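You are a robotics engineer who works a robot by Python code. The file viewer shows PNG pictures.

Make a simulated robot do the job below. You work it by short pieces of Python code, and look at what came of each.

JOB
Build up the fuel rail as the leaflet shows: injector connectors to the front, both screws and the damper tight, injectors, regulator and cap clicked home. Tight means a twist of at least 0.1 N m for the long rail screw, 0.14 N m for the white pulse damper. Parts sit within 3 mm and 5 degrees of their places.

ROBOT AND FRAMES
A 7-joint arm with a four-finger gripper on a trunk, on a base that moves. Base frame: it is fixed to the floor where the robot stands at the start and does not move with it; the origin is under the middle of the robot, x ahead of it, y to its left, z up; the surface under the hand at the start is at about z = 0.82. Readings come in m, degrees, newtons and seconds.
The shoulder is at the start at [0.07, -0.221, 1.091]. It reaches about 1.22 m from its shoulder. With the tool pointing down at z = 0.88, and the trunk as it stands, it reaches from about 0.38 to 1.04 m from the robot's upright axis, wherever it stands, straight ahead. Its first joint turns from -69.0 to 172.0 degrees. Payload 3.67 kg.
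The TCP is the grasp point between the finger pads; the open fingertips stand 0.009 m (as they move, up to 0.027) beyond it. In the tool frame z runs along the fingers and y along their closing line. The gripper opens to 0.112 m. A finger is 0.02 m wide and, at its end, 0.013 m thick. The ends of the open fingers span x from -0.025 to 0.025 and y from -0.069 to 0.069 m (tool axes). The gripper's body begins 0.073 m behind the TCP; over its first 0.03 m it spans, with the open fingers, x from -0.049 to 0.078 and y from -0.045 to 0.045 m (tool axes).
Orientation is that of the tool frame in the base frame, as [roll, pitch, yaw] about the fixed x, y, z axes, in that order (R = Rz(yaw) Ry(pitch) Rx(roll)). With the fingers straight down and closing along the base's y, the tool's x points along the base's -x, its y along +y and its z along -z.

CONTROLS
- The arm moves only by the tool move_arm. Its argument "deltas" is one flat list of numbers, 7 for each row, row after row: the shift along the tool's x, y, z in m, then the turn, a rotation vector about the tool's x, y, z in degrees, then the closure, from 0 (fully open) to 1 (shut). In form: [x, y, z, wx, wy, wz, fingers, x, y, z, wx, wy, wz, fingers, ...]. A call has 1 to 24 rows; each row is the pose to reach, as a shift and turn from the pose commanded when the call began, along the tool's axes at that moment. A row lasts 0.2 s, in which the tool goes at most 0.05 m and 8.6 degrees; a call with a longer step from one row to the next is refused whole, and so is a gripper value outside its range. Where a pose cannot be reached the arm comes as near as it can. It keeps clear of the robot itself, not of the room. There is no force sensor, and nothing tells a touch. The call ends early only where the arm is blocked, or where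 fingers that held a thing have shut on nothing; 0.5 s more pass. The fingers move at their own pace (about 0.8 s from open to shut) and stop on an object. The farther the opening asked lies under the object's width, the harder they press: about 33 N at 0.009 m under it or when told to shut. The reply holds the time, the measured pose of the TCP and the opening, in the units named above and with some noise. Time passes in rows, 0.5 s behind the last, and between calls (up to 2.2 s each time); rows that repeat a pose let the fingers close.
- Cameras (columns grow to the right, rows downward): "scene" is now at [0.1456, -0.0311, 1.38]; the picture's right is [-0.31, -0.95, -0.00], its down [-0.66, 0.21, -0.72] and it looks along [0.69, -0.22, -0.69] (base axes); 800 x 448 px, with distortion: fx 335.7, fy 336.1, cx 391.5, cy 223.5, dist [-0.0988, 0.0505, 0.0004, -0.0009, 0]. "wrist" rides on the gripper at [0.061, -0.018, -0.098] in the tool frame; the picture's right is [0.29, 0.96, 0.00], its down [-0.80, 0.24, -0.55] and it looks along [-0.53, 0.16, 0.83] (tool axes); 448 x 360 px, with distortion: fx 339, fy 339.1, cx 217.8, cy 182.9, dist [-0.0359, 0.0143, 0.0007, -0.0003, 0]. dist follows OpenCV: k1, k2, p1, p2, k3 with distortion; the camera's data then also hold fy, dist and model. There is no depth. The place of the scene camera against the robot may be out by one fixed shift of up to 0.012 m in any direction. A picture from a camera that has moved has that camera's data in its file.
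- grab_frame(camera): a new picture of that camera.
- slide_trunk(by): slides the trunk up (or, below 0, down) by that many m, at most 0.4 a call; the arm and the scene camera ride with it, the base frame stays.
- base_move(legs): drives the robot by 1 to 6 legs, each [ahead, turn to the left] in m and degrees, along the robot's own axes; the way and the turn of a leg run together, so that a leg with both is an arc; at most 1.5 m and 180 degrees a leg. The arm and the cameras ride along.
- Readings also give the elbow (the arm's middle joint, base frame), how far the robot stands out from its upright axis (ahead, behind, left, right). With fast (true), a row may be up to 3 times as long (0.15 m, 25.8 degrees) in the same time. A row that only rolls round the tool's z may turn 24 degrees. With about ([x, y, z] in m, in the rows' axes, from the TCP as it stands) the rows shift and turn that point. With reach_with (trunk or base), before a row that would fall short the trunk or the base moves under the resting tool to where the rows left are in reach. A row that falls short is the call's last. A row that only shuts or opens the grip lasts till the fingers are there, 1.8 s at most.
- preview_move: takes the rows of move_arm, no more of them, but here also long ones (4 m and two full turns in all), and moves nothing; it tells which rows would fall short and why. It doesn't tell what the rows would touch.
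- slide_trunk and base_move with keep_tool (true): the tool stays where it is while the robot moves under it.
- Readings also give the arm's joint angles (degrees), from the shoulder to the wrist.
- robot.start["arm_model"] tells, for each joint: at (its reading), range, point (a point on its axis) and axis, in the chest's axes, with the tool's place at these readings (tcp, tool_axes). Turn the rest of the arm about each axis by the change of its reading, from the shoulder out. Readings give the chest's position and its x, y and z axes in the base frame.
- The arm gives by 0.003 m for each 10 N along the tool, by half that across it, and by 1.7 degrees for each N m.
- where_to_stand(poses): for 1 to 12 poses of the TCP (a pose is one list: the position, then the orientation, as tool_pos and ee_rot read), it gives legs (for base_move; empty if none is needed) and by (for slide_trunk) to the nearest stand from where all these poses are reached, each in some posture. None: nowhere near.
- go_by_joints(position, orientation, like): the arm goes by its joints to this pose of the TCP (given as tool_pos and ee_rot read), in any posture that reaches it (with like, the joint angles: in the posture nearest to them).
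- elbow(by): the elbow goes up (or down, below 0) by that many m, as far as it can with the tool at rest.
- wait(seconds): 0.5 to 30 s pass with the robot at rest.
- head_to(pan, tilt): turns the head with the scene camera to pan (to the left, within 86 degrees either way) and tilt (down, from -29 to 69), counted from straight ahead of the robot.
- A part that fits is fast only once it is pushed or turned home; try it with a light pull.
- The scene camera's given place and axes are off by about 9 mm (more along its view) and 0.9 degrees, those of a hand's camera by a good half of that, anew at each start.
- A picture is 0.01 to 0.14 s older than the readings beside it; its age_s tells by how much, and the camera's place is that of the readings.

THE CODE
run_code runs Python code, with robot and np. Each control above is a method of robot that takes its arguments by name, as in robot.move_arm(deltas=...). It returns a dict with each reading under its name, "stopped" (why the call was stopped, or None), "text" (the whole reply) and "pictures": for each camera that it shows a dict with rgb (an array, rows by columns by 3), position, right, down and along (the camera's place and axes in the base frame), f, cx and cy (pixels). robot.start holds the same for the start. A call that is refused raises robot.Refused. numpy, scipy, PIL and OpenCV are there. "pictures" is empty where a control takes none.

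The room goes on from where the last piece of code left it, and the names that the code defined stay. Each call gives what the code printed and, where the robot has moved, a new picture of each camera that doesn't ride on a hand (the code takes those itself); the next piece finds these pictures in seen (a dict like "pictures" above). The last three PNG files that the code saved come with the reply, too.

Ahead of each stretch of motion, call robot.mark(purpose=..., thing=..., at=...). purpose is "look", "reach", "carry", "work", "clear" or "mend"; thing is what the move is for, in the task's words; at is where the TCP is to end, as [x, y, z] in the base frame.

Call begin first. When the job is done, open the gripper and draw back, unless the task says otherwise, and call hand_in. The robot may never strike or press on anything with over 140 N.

Request:
begin()

```text
The code runs in /workdir/runs/start0.
t: 0.0
tool_pos: [0.6336, 0.0411, 1.091]
ee_rot: [-179.9, 0.1, 179.9]
grip_width: 0.1122
joint angles: [158.5, -2.0, 29.2, 106.1, -10.7, -54.5, 34.3]
elbow: [0.2899, -0.1888, 1.5627]
trunk travel left (down, up): [-0.539, 0.301]
robot x, y, heading: [0.0047, 0.0009, -0.2]
stands out: [0.703, 0.28, 0.3, 0.3]
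chest position: [0.0002, -0.0003, 1.0914]
chest axes: [[1.0, 0.0, -0.0001], [0.0, 1.0, 0.0002], [0.0001, -0.0002, 1.0]]
head pan, tilt: [-17.9, 43.7]
at 0 s; pictures: scene
```

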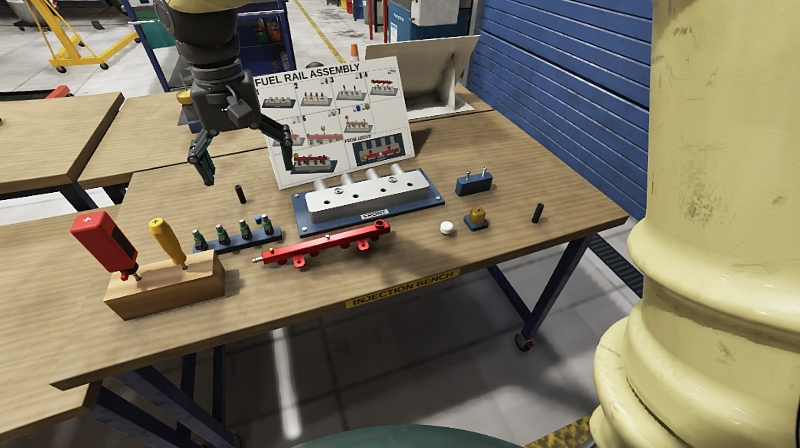

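```python
import cv2, json
from PIL import Image
print(robot.start.keys())
for k,v in robot.start.items():
    if k not in('pictures','text'): print(k, v)
def sv(p,name,box=None,s=1):
    im=p['rgb'] if isinstance(p,dict) else p
    if box: im=im[box[1]:box[3],box[0]:box[2]]
    im=cv2.resize(np.ascontiguousarray(im),None,fx=s,fy=s,interpolation=cv2.INTER_CUBIC)
    Image.fromarray(im).save(name)
S0=robot.grab_frame(camera='scene')['pictures']['scene']
W0=robot.grab_frame(camera='wrist')['pictures']['wrist']
for p in (S0,W0): print({k:v for k,v in p.items() if k!='rgb'})
sv(S0,'a.png',(240,45,430,200),6)
sv(S0,'b.png',(170,150,560,300),4)
sv(W0,'c.png',None,2)
```

```text
dict_keys(['stopped', 'text', 't', 'tool_pos', 'ee_rot', 'grip_width', 'joint angles', 'elbow', 'trunk travel left (down, up)', 'robot x, y, heading', 'stands out', 'chest position', 'chest axes', 'head pan, tilt', 'pictures', 'arm_model'])
stopped None
t 0.0
tool_pos [0.6336, 0.0411, 1.091]
ee_rot [-179.9, 0.1, 179.9]
grip_width 0.1122
joint angles [158.5, -2.0, 29.2, 106.1, -10.7, -54.5, 34.3]
elbow [0.2899, -0.1888, 1.5627]
trunk travel left (down, up) [-0.539, 0.301]
robot x, y, heading [0.0047, 0.0009, -0.2]
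stands out [0.703, 0.28, 0.3, 0.3]
chest position [0.0002, -0.0003, 1.0914]
chest axes [[1.0, 0.0, -0.0001], [0.0, 1.0, 0.0002], [0.0001, -0.0002, 1.0]]
head pan, tilt [-17.9, 43.7]
arm_model {'at': [158.46, -1.97, 29.19, 106.08, -10.71, -54.5, 34.27], 'range': [[-66.0, 170.0], [-23.0, 147.0], [-147.0, 147.0], [2.0, 144.0], [-164.0, 164.0], [-115.0, 115.0], [-172.0, 172.0]], 'point': [[0.0698, -0.136, 0.0001], [0.0698, -0.2213, 0.0001], [0.1271, -0.2159, 0.1452], [0.2901, -0.1855, 0.4713], [0.4145, -0.1089, 0.4113], [0.6341, 0.0408, 0.2219], [0.6341, 0.0408, 0.1669]], 'axis': [[0.0, -1.0, 0.0002], [0.9302, -0.0001, -0.3671], [0.3669, 0.0346, 0.9296], [-0.4647, 0.8725, 0.1509], [0.6728, 0.4587, -0.5805], [0.5635, -0.8261, 0.0004], [0.0004, -0.0002, -1.0]], 'slides': [False, False, False, False, False, False, False], 'tcp': [0.6342, 0.0408, 0.0004], 'tool_axes': [[-1.0, -0.0004, -0.0004], [-0.0004, 1.0, -0.0002], [0.0004, -0.0002, -1.0]]}
{'position': array([ 0.1456, -0.0311,  1.38  ]), 'right': array([-3.076e-01, -9.515e-01, -1.000e-04]), 'down': array([-0.6575,  0.2126, -0.7229]), 'along': array([ 0.6878, -0.2223, -0.691 ]), 'f': 335.7, 'cx': 391.5, 'cy': 223.5, 'fy': 336.1, 'dist': array([-0.0988,  0.0505,  0.0004, -0.0009,  0.    ]), 'model': 'radial', 'age_s': 0.03}
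{'position': array([0.5735, 0.02  , 1.1884]), 'right': array([-2.893e-01,  9.573e-01, -6.000e-04]), 'down': array([0.7972, 0.2413, 0.5534]), 'along': array([ 0.5299,  0.1597, -0.8329]), 'f': 339.0, 'cx': 217.8, 'cy': 182.9, 'fy': 339.1, 'dist': array([-0.0359,  0.0143,  0.0007, -0.0003,  0.    ]), 'model': 'radial', 'age_s': 0.027}
at 0 s; pictures: a.png, b.png, c.png
```

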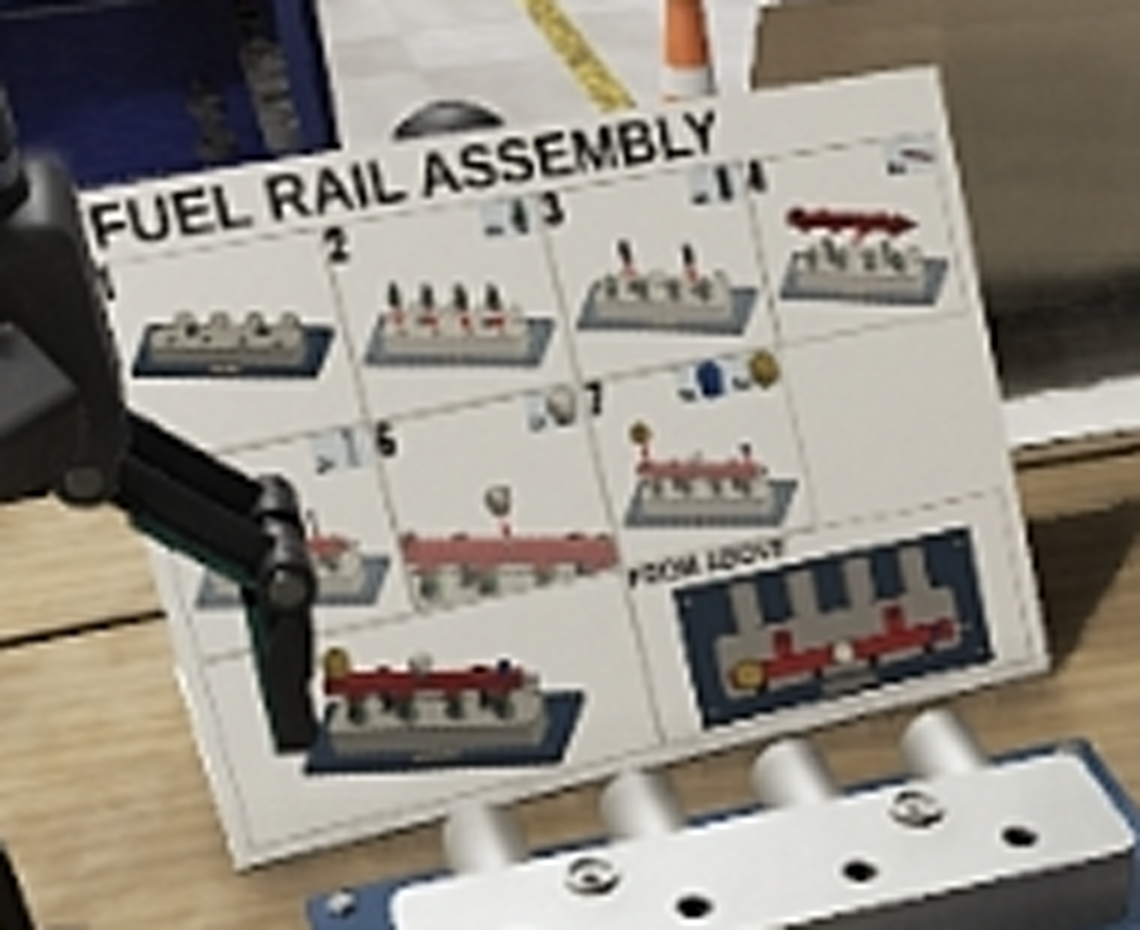

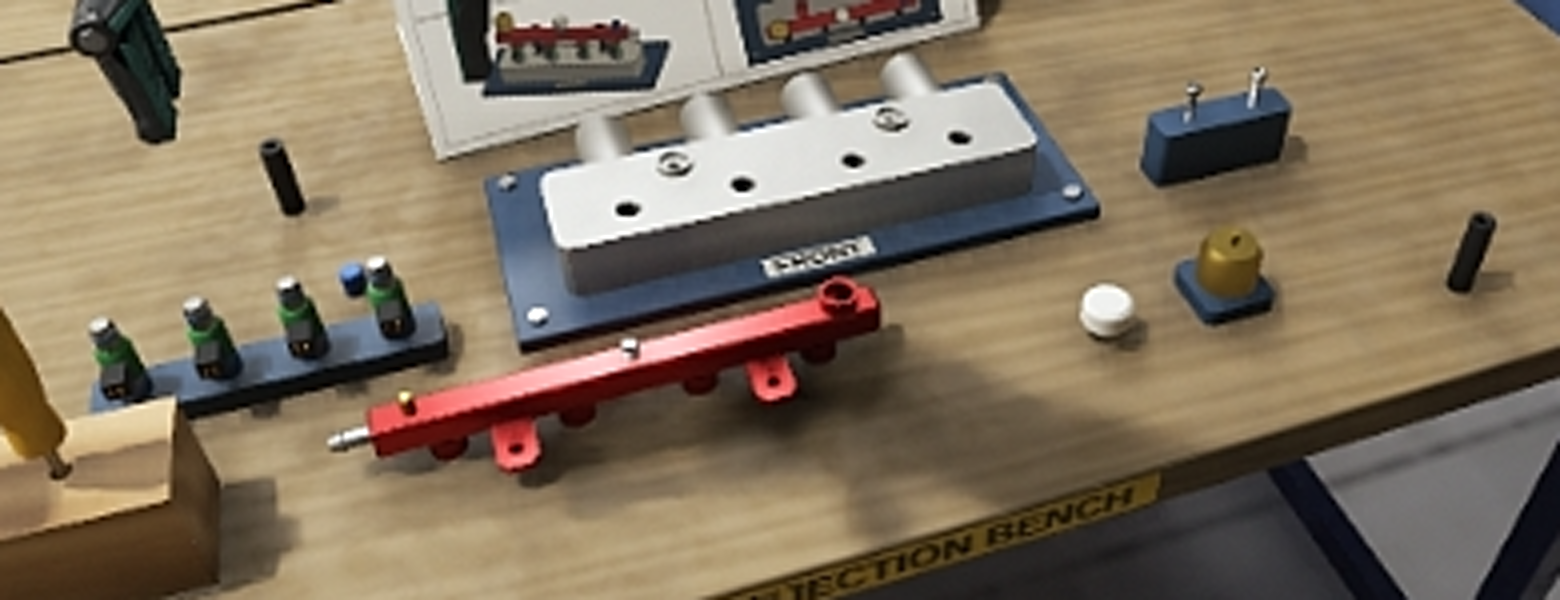

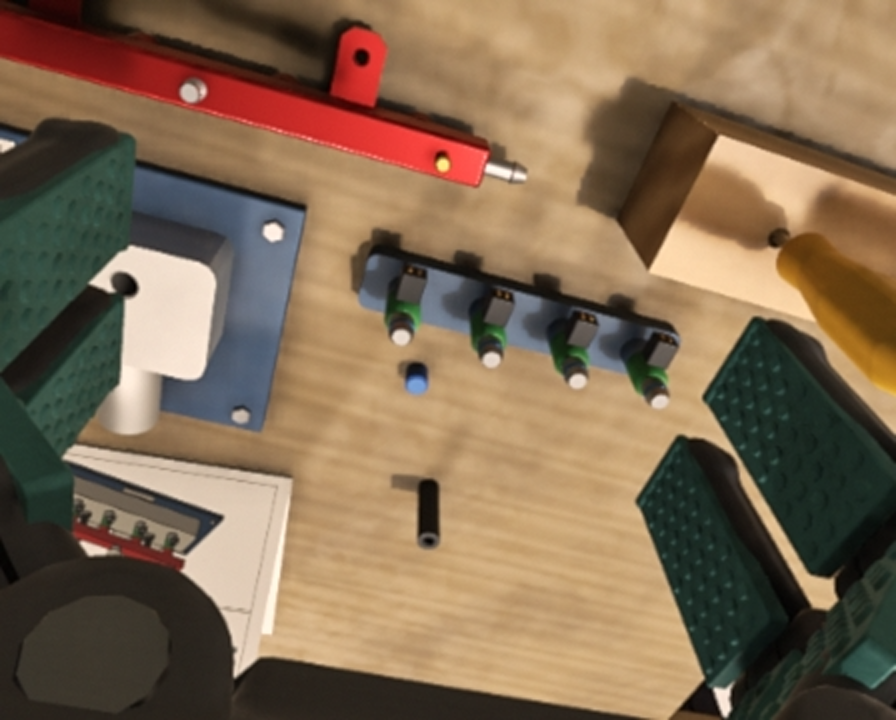

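```python
from scipy.spatial.transform import Rotation as Rot
np.set_printoptions(precision=4,suppress=True,linewidth=150)
def grab(cam,n=1):
    rs=[robot.grab_frame(camera=cam) for _ in range(n)]
    ps=[r['pictures'][cam] for r in rs]
    p=dict(ps[0])
    p['rgb']=np.clip(np.mean([q['rgb'].astype(float) for q in ps],0)+.5,0,255).astype(np.uint8)
    for k in('position','right','down','along'): p[k]=np.mean([q[k] for q in ps],0)
    p['rs']=[{k:v for k,v in r.items() if k!='pictures'} for r in rs]
    return p
def Kof(p): return np.array([[p['f'],0,p['cx']],[0,p['fy'],p['cy']],[0,0,1.]])
def Rof(p):
    R=np.array([p['right'],p['down'],p['along']]).T
    u,s,v=np.linalg.svd(R); return u@v
def ray(p,uv):
    x=cv2.undistortPointsIter(np.array(uv,float).reshape(1,1,2),Kof(p),p['dist'],None,None,(3,50,1e-9)).ravel()
    d=Rof(p)@np.array([x[0],x[1],1.]); return d/np.linalg.norm(d)
def onz(p,uv,z):
    d=ray(p,uv); return p['position']+d*(z-p['position'][2])/d[2]
def proj(p,X):
    X=np.array(X,float).reshape(-1,3)
    Xc=(X-p['position'])@Rof(p)
    uv,_=cv2.projectPoints(Xc,np.zeros(3),np.zeros(3),Kof(p),p['dist']); return uv.reshape(-1,2).squeeze()
def tri(obs):
    A=np.zeros((3,3));b=np.zeros(3)
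    for p,uv in obs:
        d=ray(p,uv);M=np.eye(3)-np.outer(d,d);A+=M;b+=M@p['position']
    X=np.linalg.solve(A,b)
    return X,[np.round(proj(p,X)-uv,1) for p,uv in obs]
def zoom(p,name,box=None,s=4,pts=None,gamma=1.0,step=None):
    im=p['rgb'] if isinstance(p,dict) else p
    if box is None: box=(0,0,im.shape[1],im.shape[0])
    box=[int(max(0,box[0])),int(max(0,box[1])),int(min(im.shape[1],box[2])),int(min(im.shape[0],box[3]))]
    im=im[box[1]:box[3],box[0]:box[2]]
    im=(255*(im/255.)**gamma).astype(np.uint8)
    im=cv2.resize(np.ascontiguousarray(im),None,fx=s,fy=s,interpolation=cv2.INTER_CUBIC)
    step=step or (10 if s>=5 else 20 if s>=3 else 50)
    for u in range((box[0]//step+1)*step,box[2],step):
        x=int((u-box[0]+.5)*s);cv2.line(im,(x,0),(x,8),(255,255,0),1);cv2.putText(im,str(u),(x-12,20),0,.4,(255,255,0),1)
    for v in range((box[1]//step+1)*step,box[3],step):
        y=int((v-box[1]+.5)*s);cv2.line(im,(0,y),(8,y),(255,255,0),1);cv2.putText(im,str(v),(10,y+4),0,.4,(255,255,0),1)
    if pts is not None:
        for uv in np.array(pts).reshape(-1,2):
            if np.all(np.abs(uv)<5000): cv2.circle(im,(int(round((uv[0]-box[0]+.5)*s-.5)),int(round((uv[1]-box[1]+.5)*s-.5))),1,(0,255,255),-1)
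    if name: Image.fromarray(im).save(name)
    return im
S0=grab('scene',12);W0=grab('wrist',12)
print(W0['rs'][0]); print(W0['rs'][-1])
zoom(S0,'a.png',(50,170,290,330),6)
zoom(S0,'b.png',(420,150,560,250),9)
zoom(W0,'c.png',(160,100,360,290),6)
```

```text
{'stopped': None, 'text': 'taken', 'taken': ''}
{'stopped': None, 'text': 'taken', 'taken': ''}
at 0 s; pictures: a.png, b.png, c.png
```

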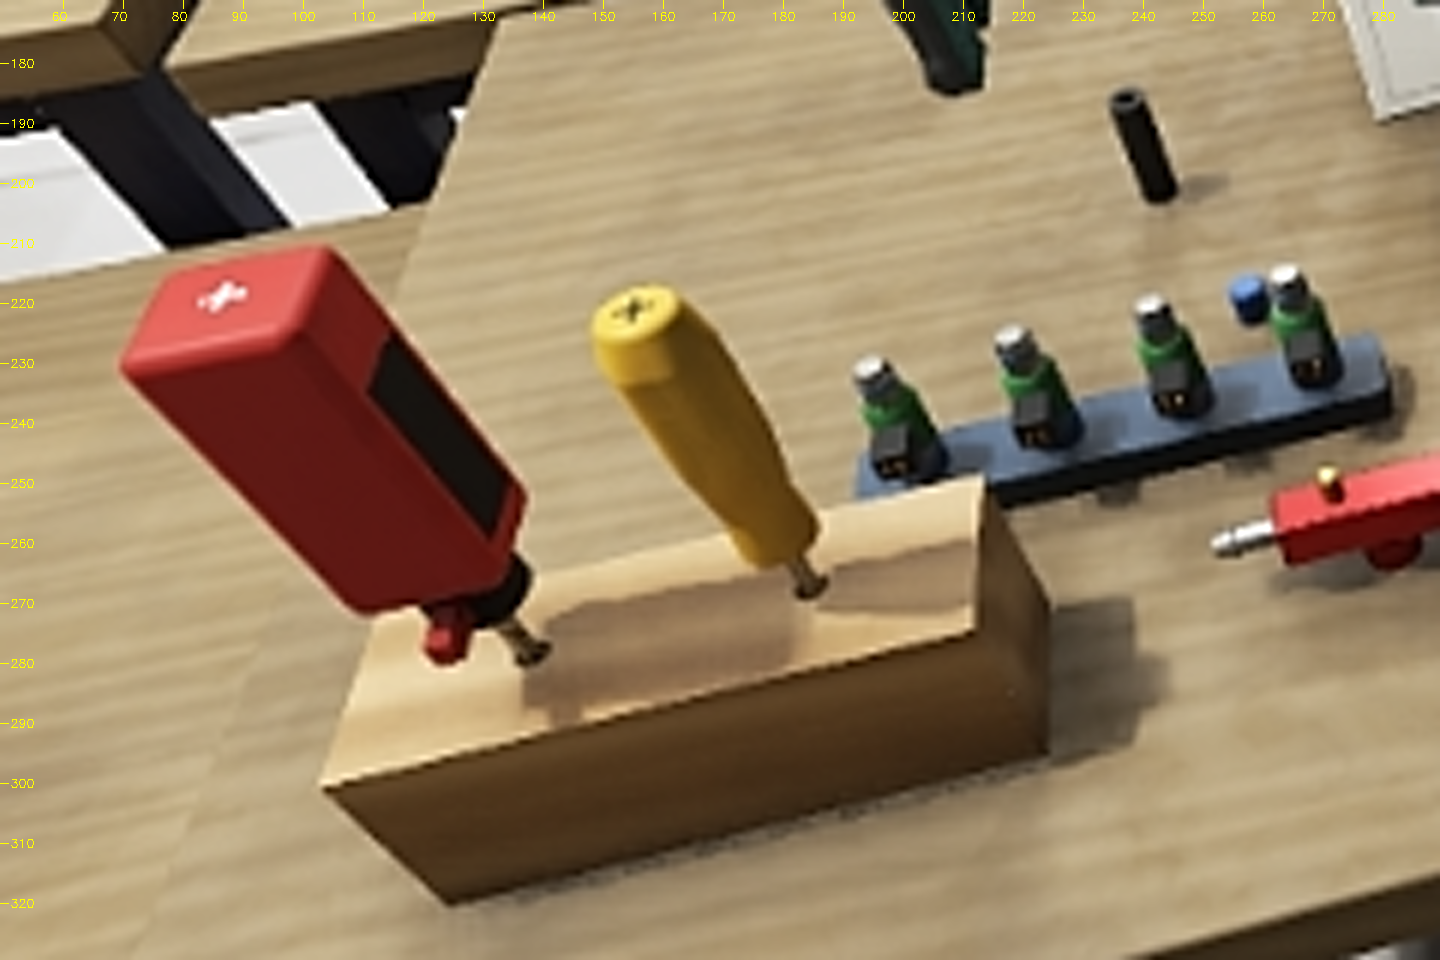

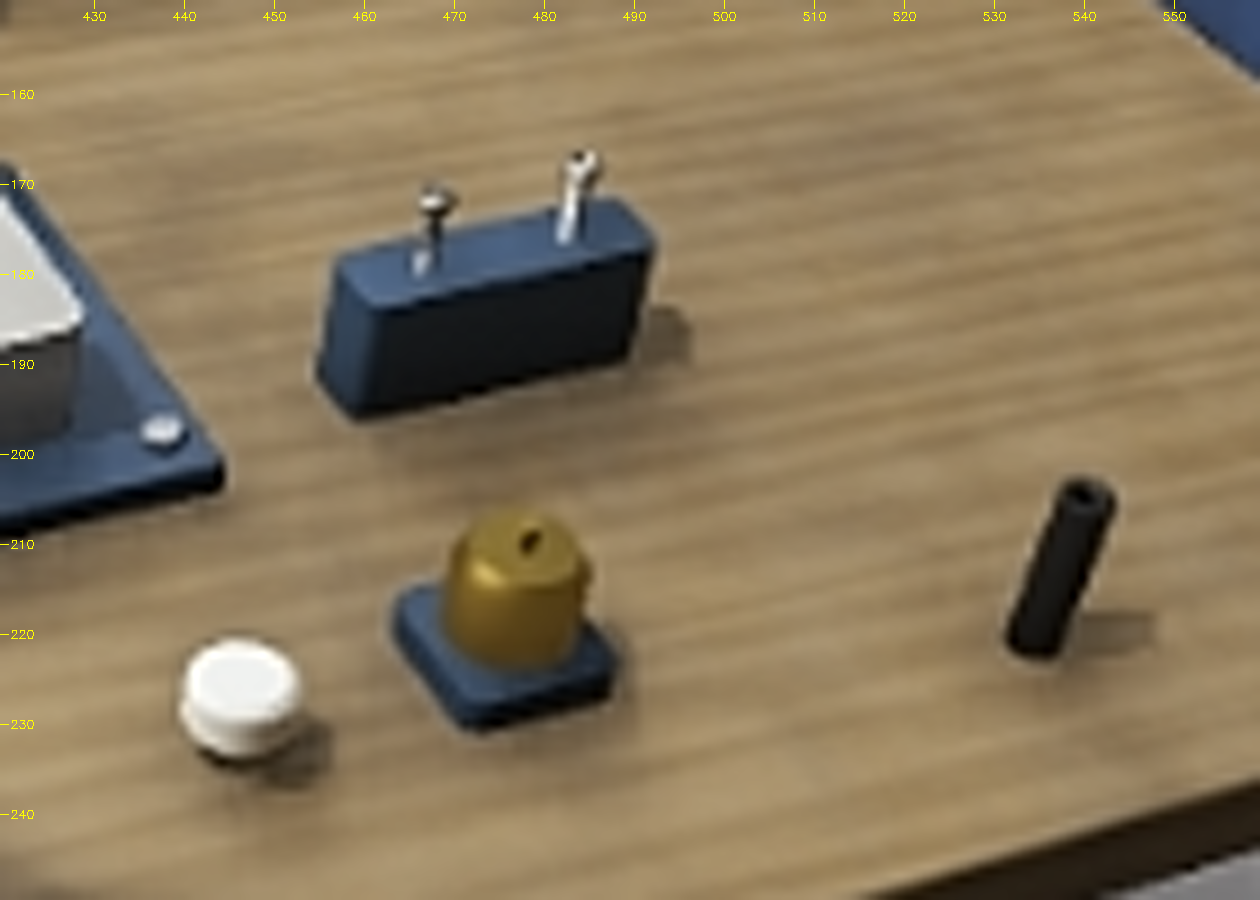

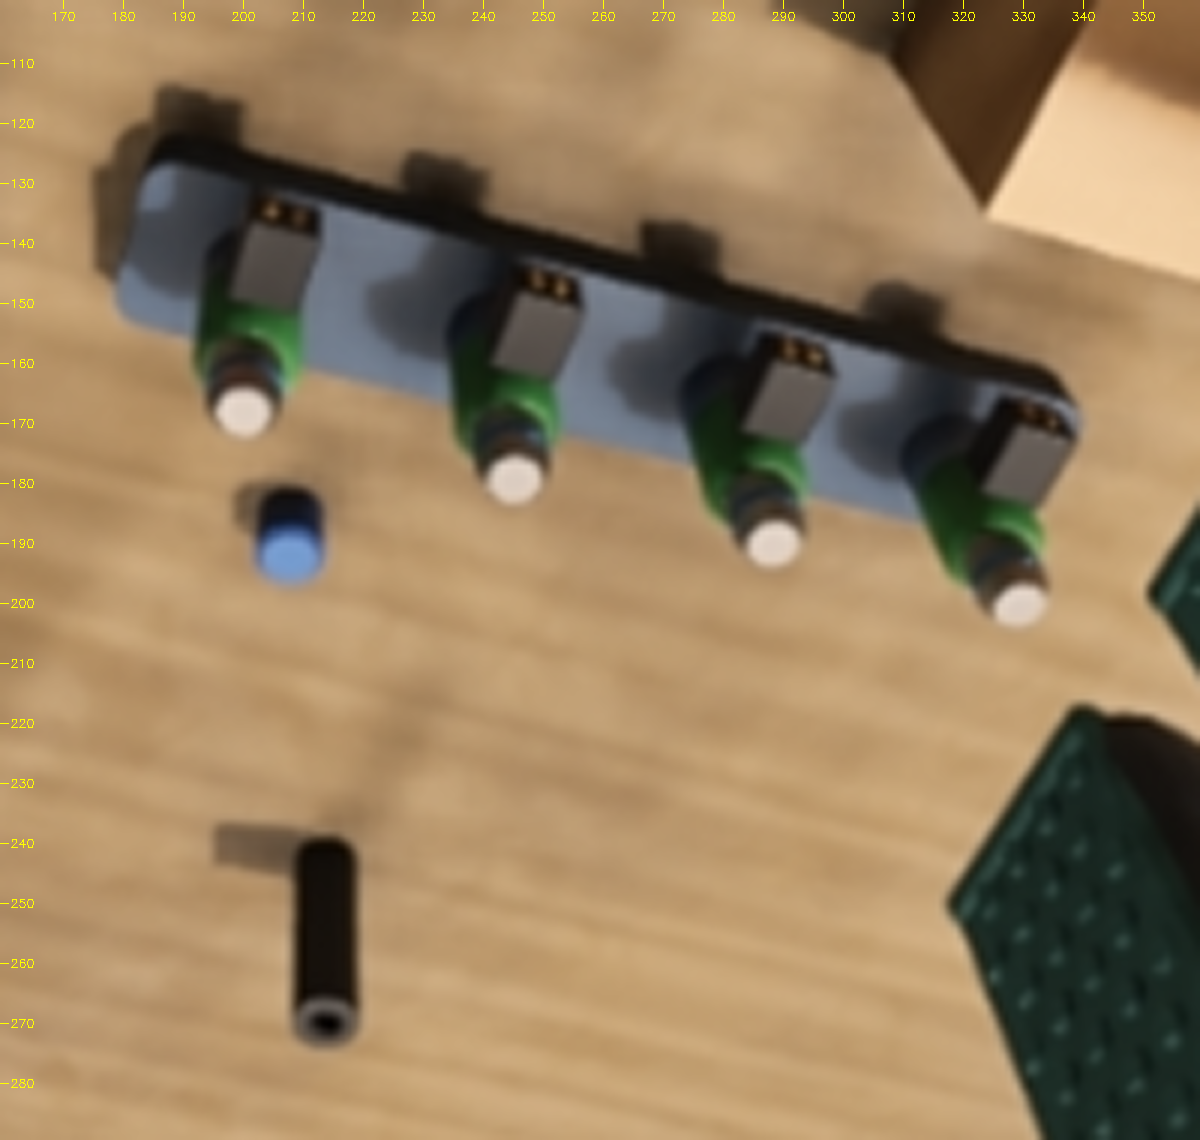

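```python
pairs={'injA':((263.8,215.3),(200,168.2)),'injB':((241.3,220.3),(245,179.5)),'injC':((218,225.3),(288.5,190.2)),'injD':((194.4,230.4),(329.3,200.3)),
'cap':((257.2,217.6),(207.7,192.3)),'sp1':((237.3,185.9),(213.6,269.9)),'boltFL':((304.2,228.6),(136.3,115.2)),'boltBL':((296.4,195),(120,207.3)),
'hole1':((326.5,201.8),(61.5,142)),'stud':((327,236.2),(95.5,45.3)),'valve':((271,248.7),(221,81.3)),'blk':((213,249),(324,136))}
for k,(a,b) in pairs.items(): print(k,*tri([(S0,a),(W0,b)]))
for k,uv,z in [('damper',(446,231),.82),('reg',(475,222),.83),('sp2',(534.5,220.5),.82),('screw1',(466.3,179.5),.86),('screw2',(482.3,176),.86),('h1',(326.5,201.8),.86),('h4',(409.5,184),.86),('leafBL',(279.5,189.5),.82),('leafBR',(414.5,156.5),.82),('drv',(138,278.5),.88),('ydrv',(184.5,267.5),.88),('edge',(50,381),.82),('edge',(629,216),.82)]:
    print(k,onz(S0,uv,z))
zoom(S0,'a.png',(280,150,450,280),8)
zoom(S0,'b.png',(245,50,425,195),8)
```

```text
injA [0.7549 0.0635 0.8822] [array([ 3.7, -1. ]), array([7.7, 1.1])]
injB [0.7616 0.1157 0.8734] [array([ 3.6, -0.2]), array([6.4, 2.3])]
injC [0.7651 0.1692 0.8686] [array([3.1, 0.5]), array([5. , 2.9])]
injD [0.7666 0.2222 0.8661] [array([2.7, 0.8]), array([4., 3.])]
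cap [0.8239 0.091  0.8223] [array([ 3.8, -0.9]), array([6.9, 1.3])]
sp1 [0.9482 0.1357 0.8397] [array([ 3.7, -0.1]), array([5.9, 2.1])]
boltFL [ 0.7325 -0.016   0.8407] [array([ 3.1, -2. ]), array([ 7.9, -0.6])]
boltBL [ 0.852  -0.0133  0.8519] [array([ 3. , -2.6]), array([ 7.9, -2.2])]
hole1 [ 0.7574 -0.077   0.8878] [array([ 2.3, -2.7]), array([ 8.4, -2.8])]
stud [ 0.6637 -0.0596  0.8691] [array([ 2.7, -2.1]), array([ 8.3, -0.8])]
valve [0.6665 0.0585 0.8623] [array([ 3.4, -0.9]), array([7.3, 1.4])]
blk [0.6886 0.1747 0.8727] [array([3.1, 0.4]), array([5.1, 2.8])]
damper [ 0.639  -0.3261  0.82  ]
reg [ 0.6364 -0.4002  0.83  ]
sp2 [ 0.6041 -0.5523  0.82  ]
screw1 [ 0.7614 -0.436   0.86  ]
screw2 [ 0.7627 -0.4845  0.86  ]
h1 [ 0.7835 -0.0724  0.86  ]
h4 [ 0.7882 -0.2873  0.86  ]
leafBL [0.9251 0.0386 0.82  ]
leafBR [ 0.9641 -0.3698  0.82  ]
drv [0.6479 0.3146 0.88  ]
ydrv [0.6496 0.23   0.88  ]
edge [0.5176 0.4452 0.82  ]
edge [ 0.5413 -0.803   0.82  ]
at 0 s; pictures: a.png, b.png
```

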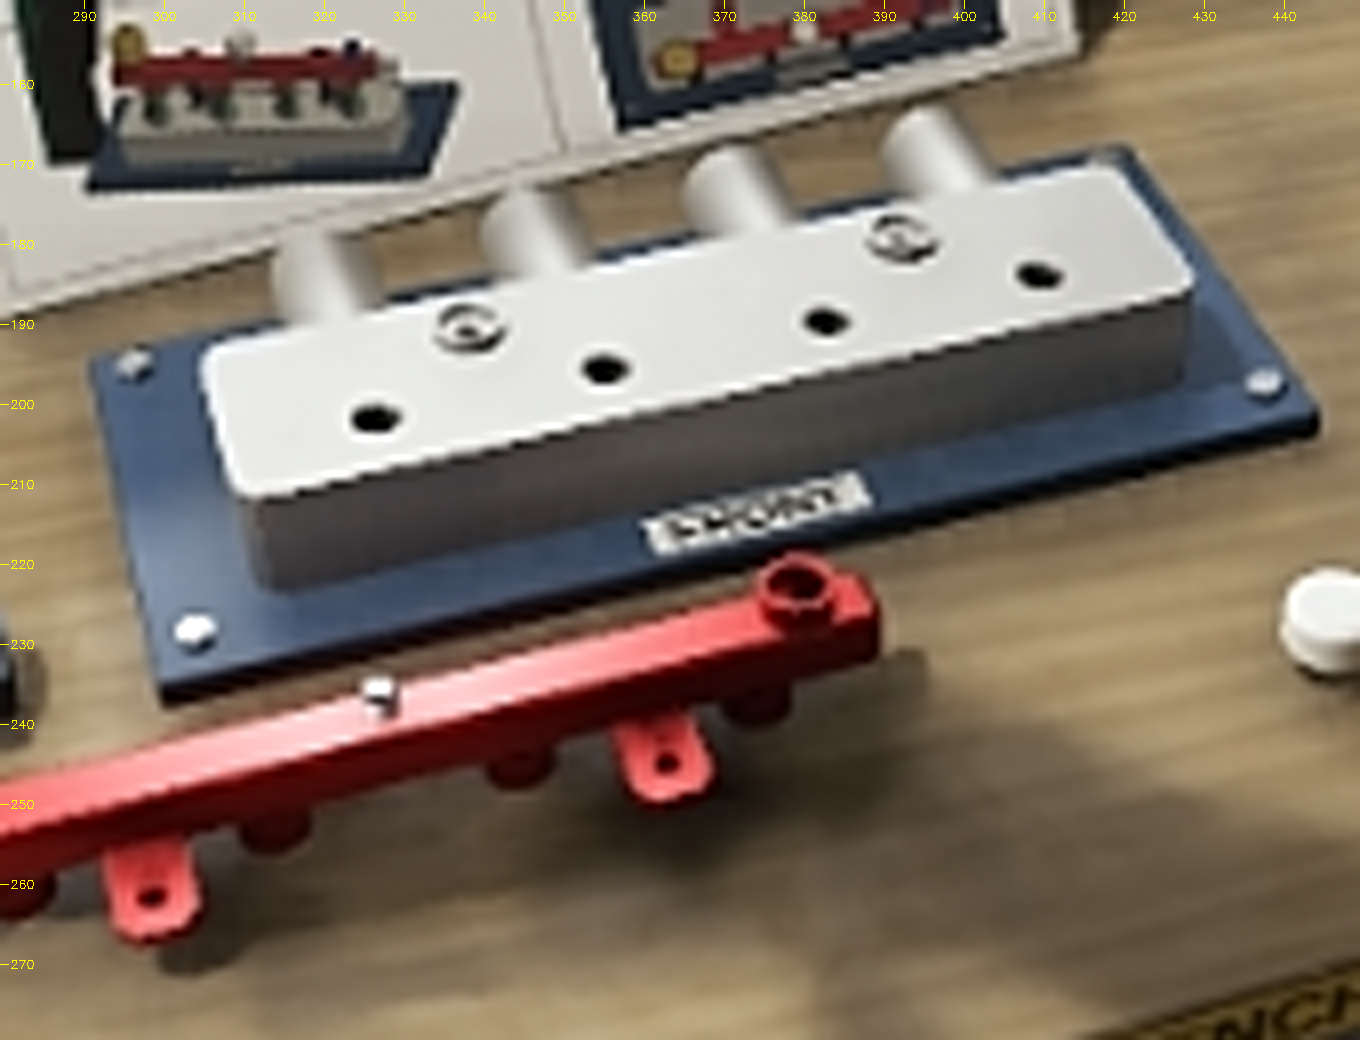

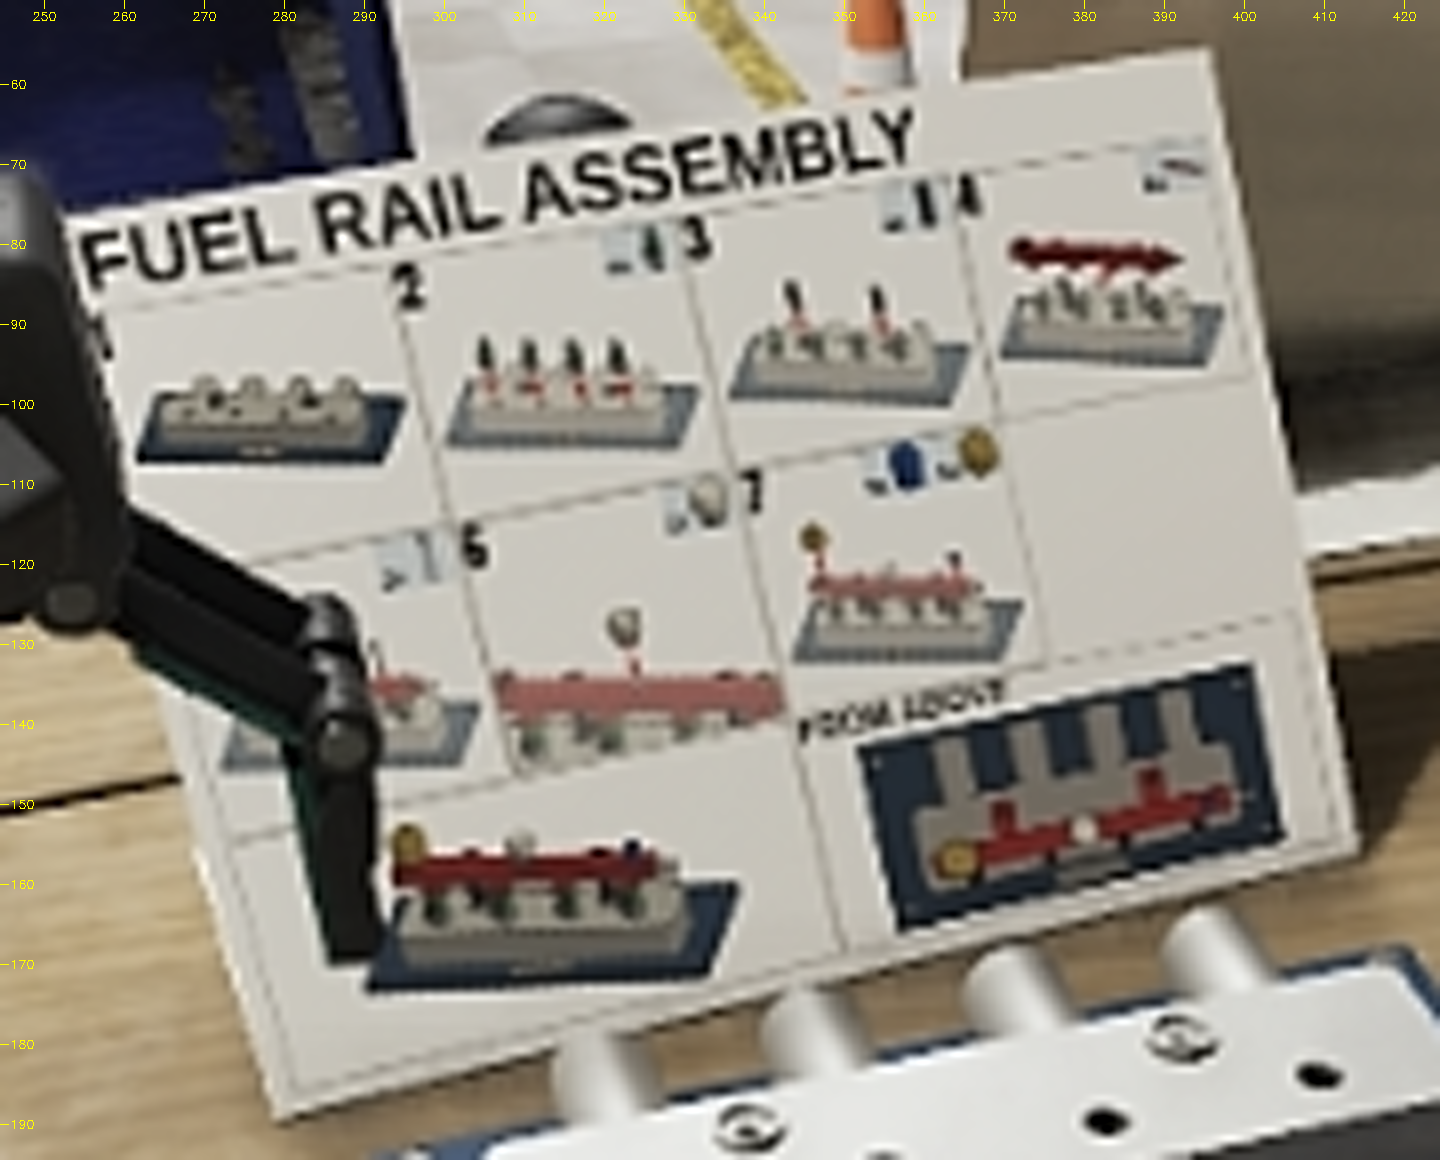

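```python
ps=[robot.grab_frame(camera='wrist')['pictures']['wrist'] for _ in range(5)]
for p in ps: print(p['position'],p['right'],p['along'],p['age_s'],np.abs(p['rgb'].astype(float)-ps[0]['rgb']).mean())
def Ryaw(yaw): return Rot.from_euler('xyz',[180,0,yaw],degrees=True).as_matrix()
print(Ryaw(180))
R0=Rot.from_euler('xyz',robot.start['ee_rot'],degrees=True).as_matrix()
print(R0.T@(W0['position']-robot.start['tool_pos']), R0.T@Rof(W0))
print(robot.where_to_stand(poses=[[0.95,0.136,0.87,180,0,180],[0.6,-0.55,0.87,180,0,180],[0.65,0.31,1.1,180,0,180],[0.66,-0.06,0.86,180,0,90],[0.79,-0.18,0.93,180,0,-90],[0.82,-0.26,1.1,180,0,180]])['text'])
zoom(W0,'a.png',None,3,gamma=.7)
```

```text
[0.5735 0.02   1.1884] [-0.2893  0.9573 -0.0006] [ 0.5299  0.1597 -0.8329] 0.027 0.0
[0.5735 0.02   1.1884] [-0.2893  0.9573 -0.0006] [ 0.5299  0.1597 -0.8329] 0.027 6.351816716269841
[0.5735 0.02   1.1884] [-0.2893  0.9573 -0.0006] [ 0.5299  0.1597 -0.8329] 0.027 3.7264198908730157
[0.5735 0.02   1.1884] [-0.2893  0.9573 -0.0006] [ 0.5299  0.1597 -0.8329] 0.027 1.971753058862434
[0.5735 0.02   1.1884] [-0.2893  0.9573 -0.0006] [ 0.5299  0.1597 -0.8329] 0.027 3.738742146164021
[[-1.  0.  0.]
 [ 0.  1.  0.]
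 [ 0.  0. -1.]]
[ 0.0599 -0.0214 -0.0975] [[ 0.291  -0.7977 -0.5282]
 [ 0.9567  0.2417  0.162 ]
 [-0.0016 -0.5524  0.8335]]
legs: [[0.0, 26.6], [0.1677, 0.0], [0.0, -26.6]]
by: 0.0
at 0 s; pictures: scene, a.png
```

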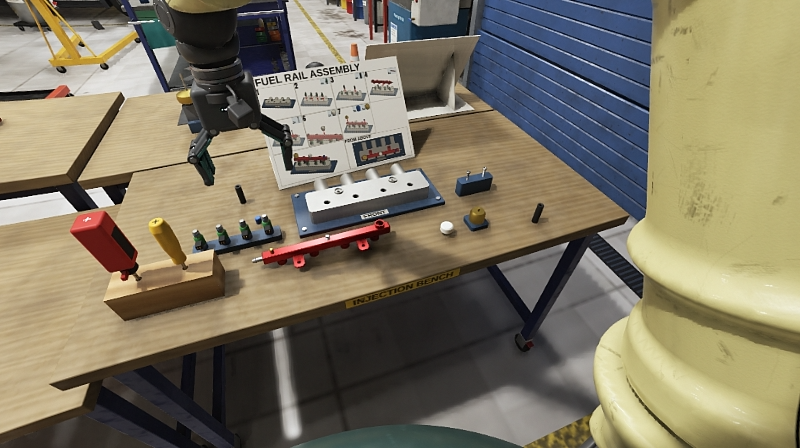

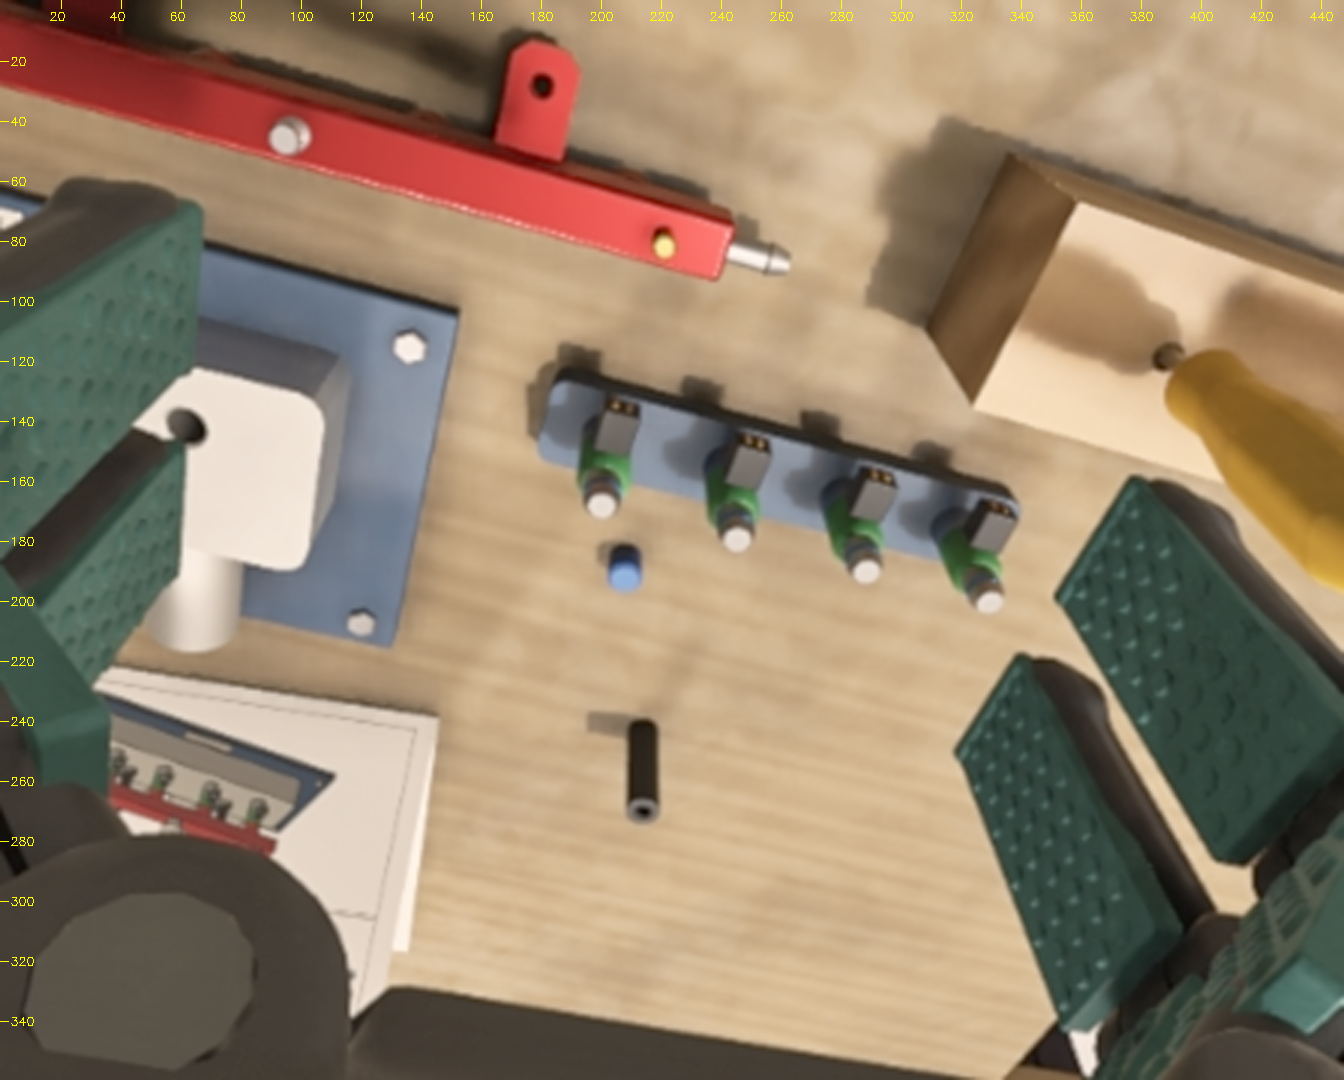

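```python
for ps_ in [[0.95,0.136,0.87,180,0,180],[0.93,0.136,0.87,180,0,180],[0.6,-0.55,0.87,180,0,180],[0.65,0.31,1.1,180,0,180],[0.65,0.31,1.0,180,0,180],[0.65,0.31,1.0,180,0,90],[0.65,0.31,1.0,180,0,-90],[0.66,-0.06,0.86,180,0,90],[0.79,-0.18,0.93,180,0,-90],[0.82,-0.26,1.1,180,0,180],[0.76,0.22,0.88,180,0,180]]:
    print(ps_,robot.where_to_stand(poses=[ps_])['text'].replace('\n',' '))
CP=np.array([0.6342,0.0408,1.0912]); CR=Ryaw(180)
def row(p,R,w):
    return list(CR.T@(np.array(p)-CP))+list(Rot.from_matrix(CR.T@R).as_rotvec(degrees=True))+[float(np.clip(1-w/0.112,0,1))]
for p,y in [([0.95,0.136,0.87],180),([0.65,0.31,1.1],180),([0.76,0.22,0.88],180)]:
    print(robot.preview_move(deltas=row(p,Ryaw(y),.05))['text'])
```

```text
[0.95, 0.136, 0.87, 180, 0, 180] legs: [[0.0, 26.6], [0.1677, 0.0], [0.0, -26.6]] by: 0.0
[0.93, 0.136, 0.87, 180, 0, 180] legs: [[0.15, 0.0]] by: 0.0
[0.6, -0.55, 0.87, 180, 0, 180] legs: [] by: 0.0
[0.65, 0.31, 1.1, 180, 0, 180] legs: [[0.0, -90.0], [-0.075, 0.0], [0.0, 90.0]] by: 0.0
[0.65, 0.31, 1.0, 180, 0, 180] legs: [[0.0, -90.0], [-0.075, 0.0], [0.0, 90.0]] by: 0.0
[0.65, 0.31, 1.0, 180, 0, 90] legs: [] by: 0.0
[0.65, 0.31, 1.0, 180, 0, -90] legs: [] by: 0.0
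[0.66, -0.06, 0.86, 180, 0, 90] legs: [] by: 0.0
[0.79, -0.18, 0.93, 180, 0, -90] legs: [] by: 0.0
[0.82, -0.26, 1.1, 180, 0, 180] legs: [] by: 0.0
[0.76, 0.22, 0.88, 180, 0, 180] legs: [[0.0, -90.0], [-0.075, 0.0], [0.0, 90.0]] by: 0.0
every row is in reach
every row is in reach
every row is in reach
at 0 s; pictures: scene
```

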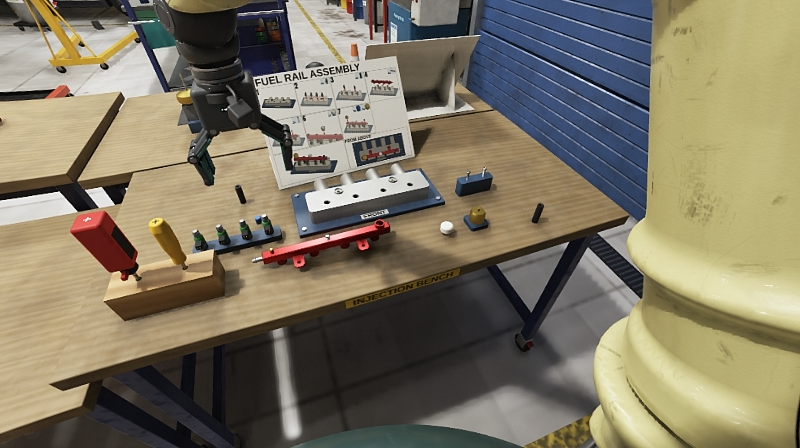

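```python
from scipy.ndimage import gaussian_filter1d
import pickle
# state vector: x,y,z,yaw,tiltx,tilty,width
ST=np.array([*CP,180,0,0,0.112])
def Rst(s): return Rot.from_rotvec([s[4],s[5],0],degrees=True).as_matrix()@Ryaw(s[3])
LOG=[];V={}
def send(states,quiet=False,**kw):
    global ST,CP,CR,LAST
    for i in range(0,len(states),24):
        ch=states[i:i+24]; CP=ST[:3].copy();CR=Rst(ST)
        d=sum([row(s[:3],Rst(s),s[6]) for s in ch],[])
        r=robot.move_arm(deltas=[float(x) for x in d],**kw)
        ST=np.array(ch[-1],float);CP=ST[:3].copy();CR=Rst(ST);LAST=r
        LOG.append((ST.copy(),{k:v for k,v in r.items() if k!='pictures'}))
        if r['stopped']:
            print('STOPPED',r['text']); raise RuntimeError('stopped')
    if not quiet: rep()
    return r
def rep():
    r=LAST;Rm=Rot.from_euler('xyz',r['ee_rot'],degrees=True).as_matrix()
    print('t%.1f'%r['t'],'cmd',ST,'err mm',np.round((np.array(r['tool_pos'])-ST[:3])*1e3,1),'rot',np.round(Rot.from_matrix(Rm@CR.T).as_rotvec(degrees=True),2),'w',r['grip_width'],'j7',r['joint angles'][6],'chz',r['chest position'][2])
def wp(base,x=None,y=None,z=None,yaw=None,w=None,p=None,dx=0,dy=0,dz=0,tilt=None):
    s=np.array(base,float)
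    if p is not None: s[:len(p)]=p
    for i,v in((0,x),(1,y),(2,z),(3,yaw),(6,w)):
        if v is not None:s[i]=v
    if tilt is not None:s[4:6]=tilt
    s[:3]+=[dx,dy,dz];return s
def plan(ws,v=.18,sm=.12,wr=38):
    S=[ST.copy()];T=[0]
    for w in ws:
        w=dict(w);vv=w.pop('v',v);s=wp(S[-1],**w);d=s-S[-1]
        T.append(T[-1]+max(np.linalg.norm(d[:3])/vv,np.linalg.norm(d[3:6])/wr,.05));S.append(s)
    S=np.array(S);pad=2*sm
    t=np.arange(-1,T[-1]+1,.01)
    Q=np.array([np.interp(t,T,S[:,i]) for i in range(7)]).T
    if sm>0:Q=gaussian_filter1d(Q,sm/.01,axis=0,mode='nearest')
    n=int(np.ceil((T[-1]+pad)/.2-1e-6));tt=np.linspace(-pad/2,T[-1]+pad/2,n+1)[1:]
    out=[np.array([np.interp(a,t,Q[:,i]) for i in range(7)]) for a in tt];out[-1]=S[-1]
    return out
def go(*ws,v=.18,sm=.12,quiet=False): return send(plan(ws,v,sm),quiet)
def grip(w): return send([wp(ST,w=w)])
def snap(name,n=8):
    p=grab('wrist',n);p['st']=ST.copy();p['rd']={k:v for k,v in LAST.items() if k not in('pictures','arm_model')};V[name]=p;return p
LAST=robot.start;W0['st']=ST.copy();W0['rd']={k:v for k,v in LAST.items() if k not in('pictures','arm_model')};V['w0']=W0
robot.mark(purpose='reach',thing='first injector',at=[0.757,0.07,0.89])
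r=go(dict(p=[0.70,0.045,1.045],w=0.085))
print(r['text'],r['pictures'].keys())
p=snap('w1');zoom(p,'a.png',None,3,gamma=.8)
R0=Rot.from_euler('xyz',r['ee_rot'],degrees=True).as_matrix();print(R0.T@(p['position']-r['tool_pos']), R0.T@Rof(p))
```

```text
t1.3 cmd [  0.7     0.045   1.045 180.      0.      0.      0.085] err mm [1.2 0.9 0.7] rot [-0.   0.3  0.1] w 0.0853 j7 32.3 chz 1.0915
t: 1.3
tool_pos: [0.7012, 0.0459, 1.0457]
ee_rot: [180.0, -0.3, -179.9]
grip_width: 0.0853
joint angles: [150.3, -4.2, 26.7, 98.6, -11.7, -53.7, 32.3]
elbow: [0.3547, -0.1681, 1.5262]
joints allow a turn about the tool's z of: [50.0, -240.0]
trunk travel left (down, up): [-0.539, 0.301]
robot x, y, heading: [0.0046, 0.0009, -0.2]
stands out: [0.771, 0.28, 0.3, 0.3]
chest position: [0.0001, -0.0002, 1.0915]
chest axes: [[1.0, -0.0001, -0.0001], [0.0001, 1.0, 0.0001], [0.0001, -0.0001, 1.0]]
head pan, tilt: [-17.9, 43.7] dict_keys([])
[ 0.0613 -0.0189 -0.097 ] [[ 0.2872 -0.7971 -0.5312]
 [ 0.9579  0.2393  0.1588]
 [ 0.0006 -0.5544  0.8323]]
at 1 s; pictures: scene, a.png
```

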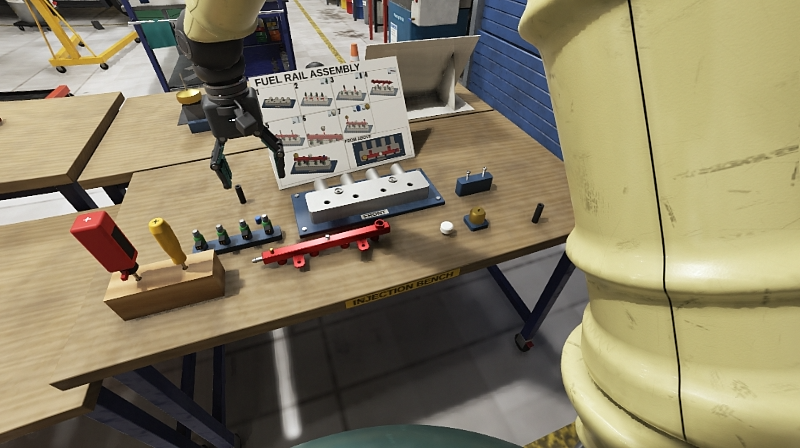

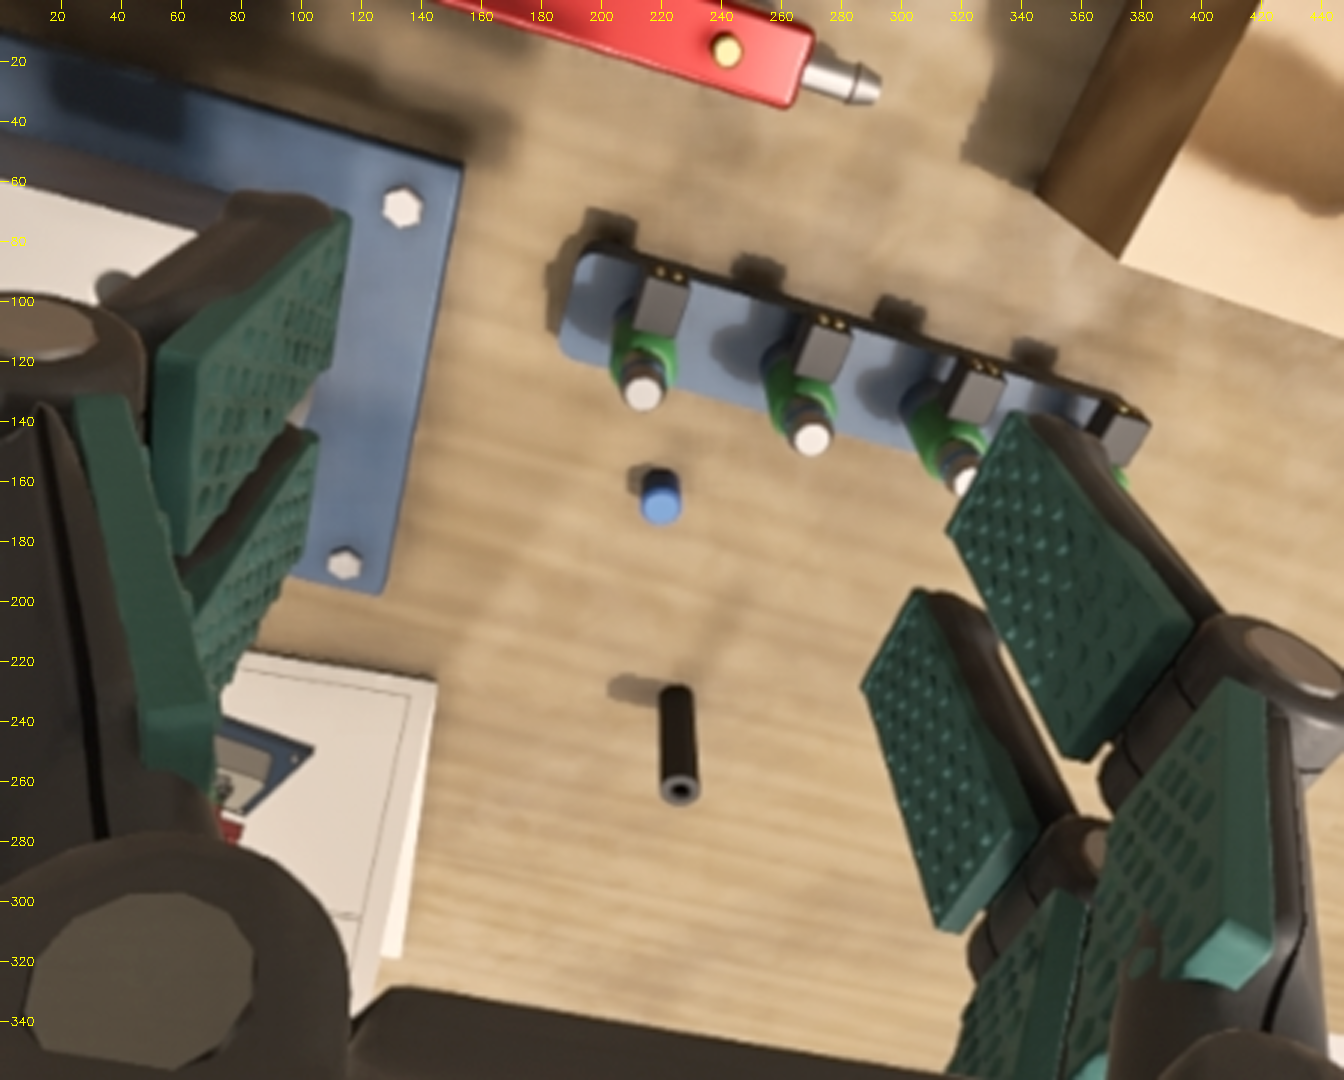

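```python
r=go(dict(p=[0.742,0.06,0.985],w=0.06))
p=snap('w2');zoom(p,'a.png',None,3,gamma=.8)
def camrel(p):
    r=p['rd'];R0=Rot.from_euler('xyz',r['ee_rot'],degrees=True).as_matrix();Rc=Rst(p['st'])
    RN=Rst(V['w1']['st']).T@Rof(V['w1'])
    print(R0.T@(p['position']-r['tool_pos']),Rot.from_matrix(R0.T@Rof(p)@RN.T).as_rotvec(degrees=True).round(2),'| cmd',Rc.T@(p['position']-p['st'][:3]),Rot.from_matrix(Rc.T@Rof(p)@RN.T).as_rotvec(degrees=True).round(2))
for k in V: camrel(V[k])
for pp,y in [([0.66,-0.06,0.88],90),([0.66,-0.06,0.88],270),([0.79,-0.18,0.93],90),([0.79,-0.18,0.93],270)]:
    print(robot.preview_move(deltas=row(pp,Ryaw(y),.05))['text'])
print(r['text'])
```

```text
t2.6 cmd [  0.742   0.06    0.985 180.      0.      0.      0.06 ] err mm [-1.  -1.   0.2] rot [-0.2  0.2  0.1] w 0.0597 j7 32.0 chz 1.0915
[ 0.0599 -0.0214 -0.0975] [-0.08 -0.14 -0.13] | cmd [ 0.0607 -0.0208 -0.0972] [ 0.02 -0.24 -0.03]
[ 0.0613 -0.0189 -0.097 ] [-0.  -0.3  0.1] | cmd [ 0.0596 -0.0181 -0.098 ] [0. 0. 0.]
[ 0.0607 -0.0178 -0.0979] [-0.08 -0.22  0.06] | cmd [ 0.0613 -0.0186 -0.0984] [ 0.12 -0.02 -0.04]
every row is in reach
every row is in reach
every row is in reach
every row is in reach
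t: 2.6
tool_pos: [0.741, 0.059, 0.9852]
ee_rot: [-179.8, -0.2, -179.9]
grip_width: 0.0597
joint angles: [143.3, -7.1, 25.0, 93.7, -12.2, -50.9, 32.0]
elbow: [0.4014, -0.141, 1.4866]
joints allow a turn about the tool's z of: [40.0, -240.0]
trunk travel left (down, up): [-0.539, 0.301]
robot x, y, heading: [0.0047, 0.0009, -0.2]
stands out: [0.811, 0.28, 0.3, 0.3]
chest position: [-0.0001, -0.0003, 1.0915]
chest axes: [[1.0, -0.0001, 0.0001], [0.0001, 1.0, 0.0002], [-0.0001, -0.0002, 1.0]]
head pan, tilt: [-17.9, 43.7]
at 3 s; pictures: scene, a.png
```

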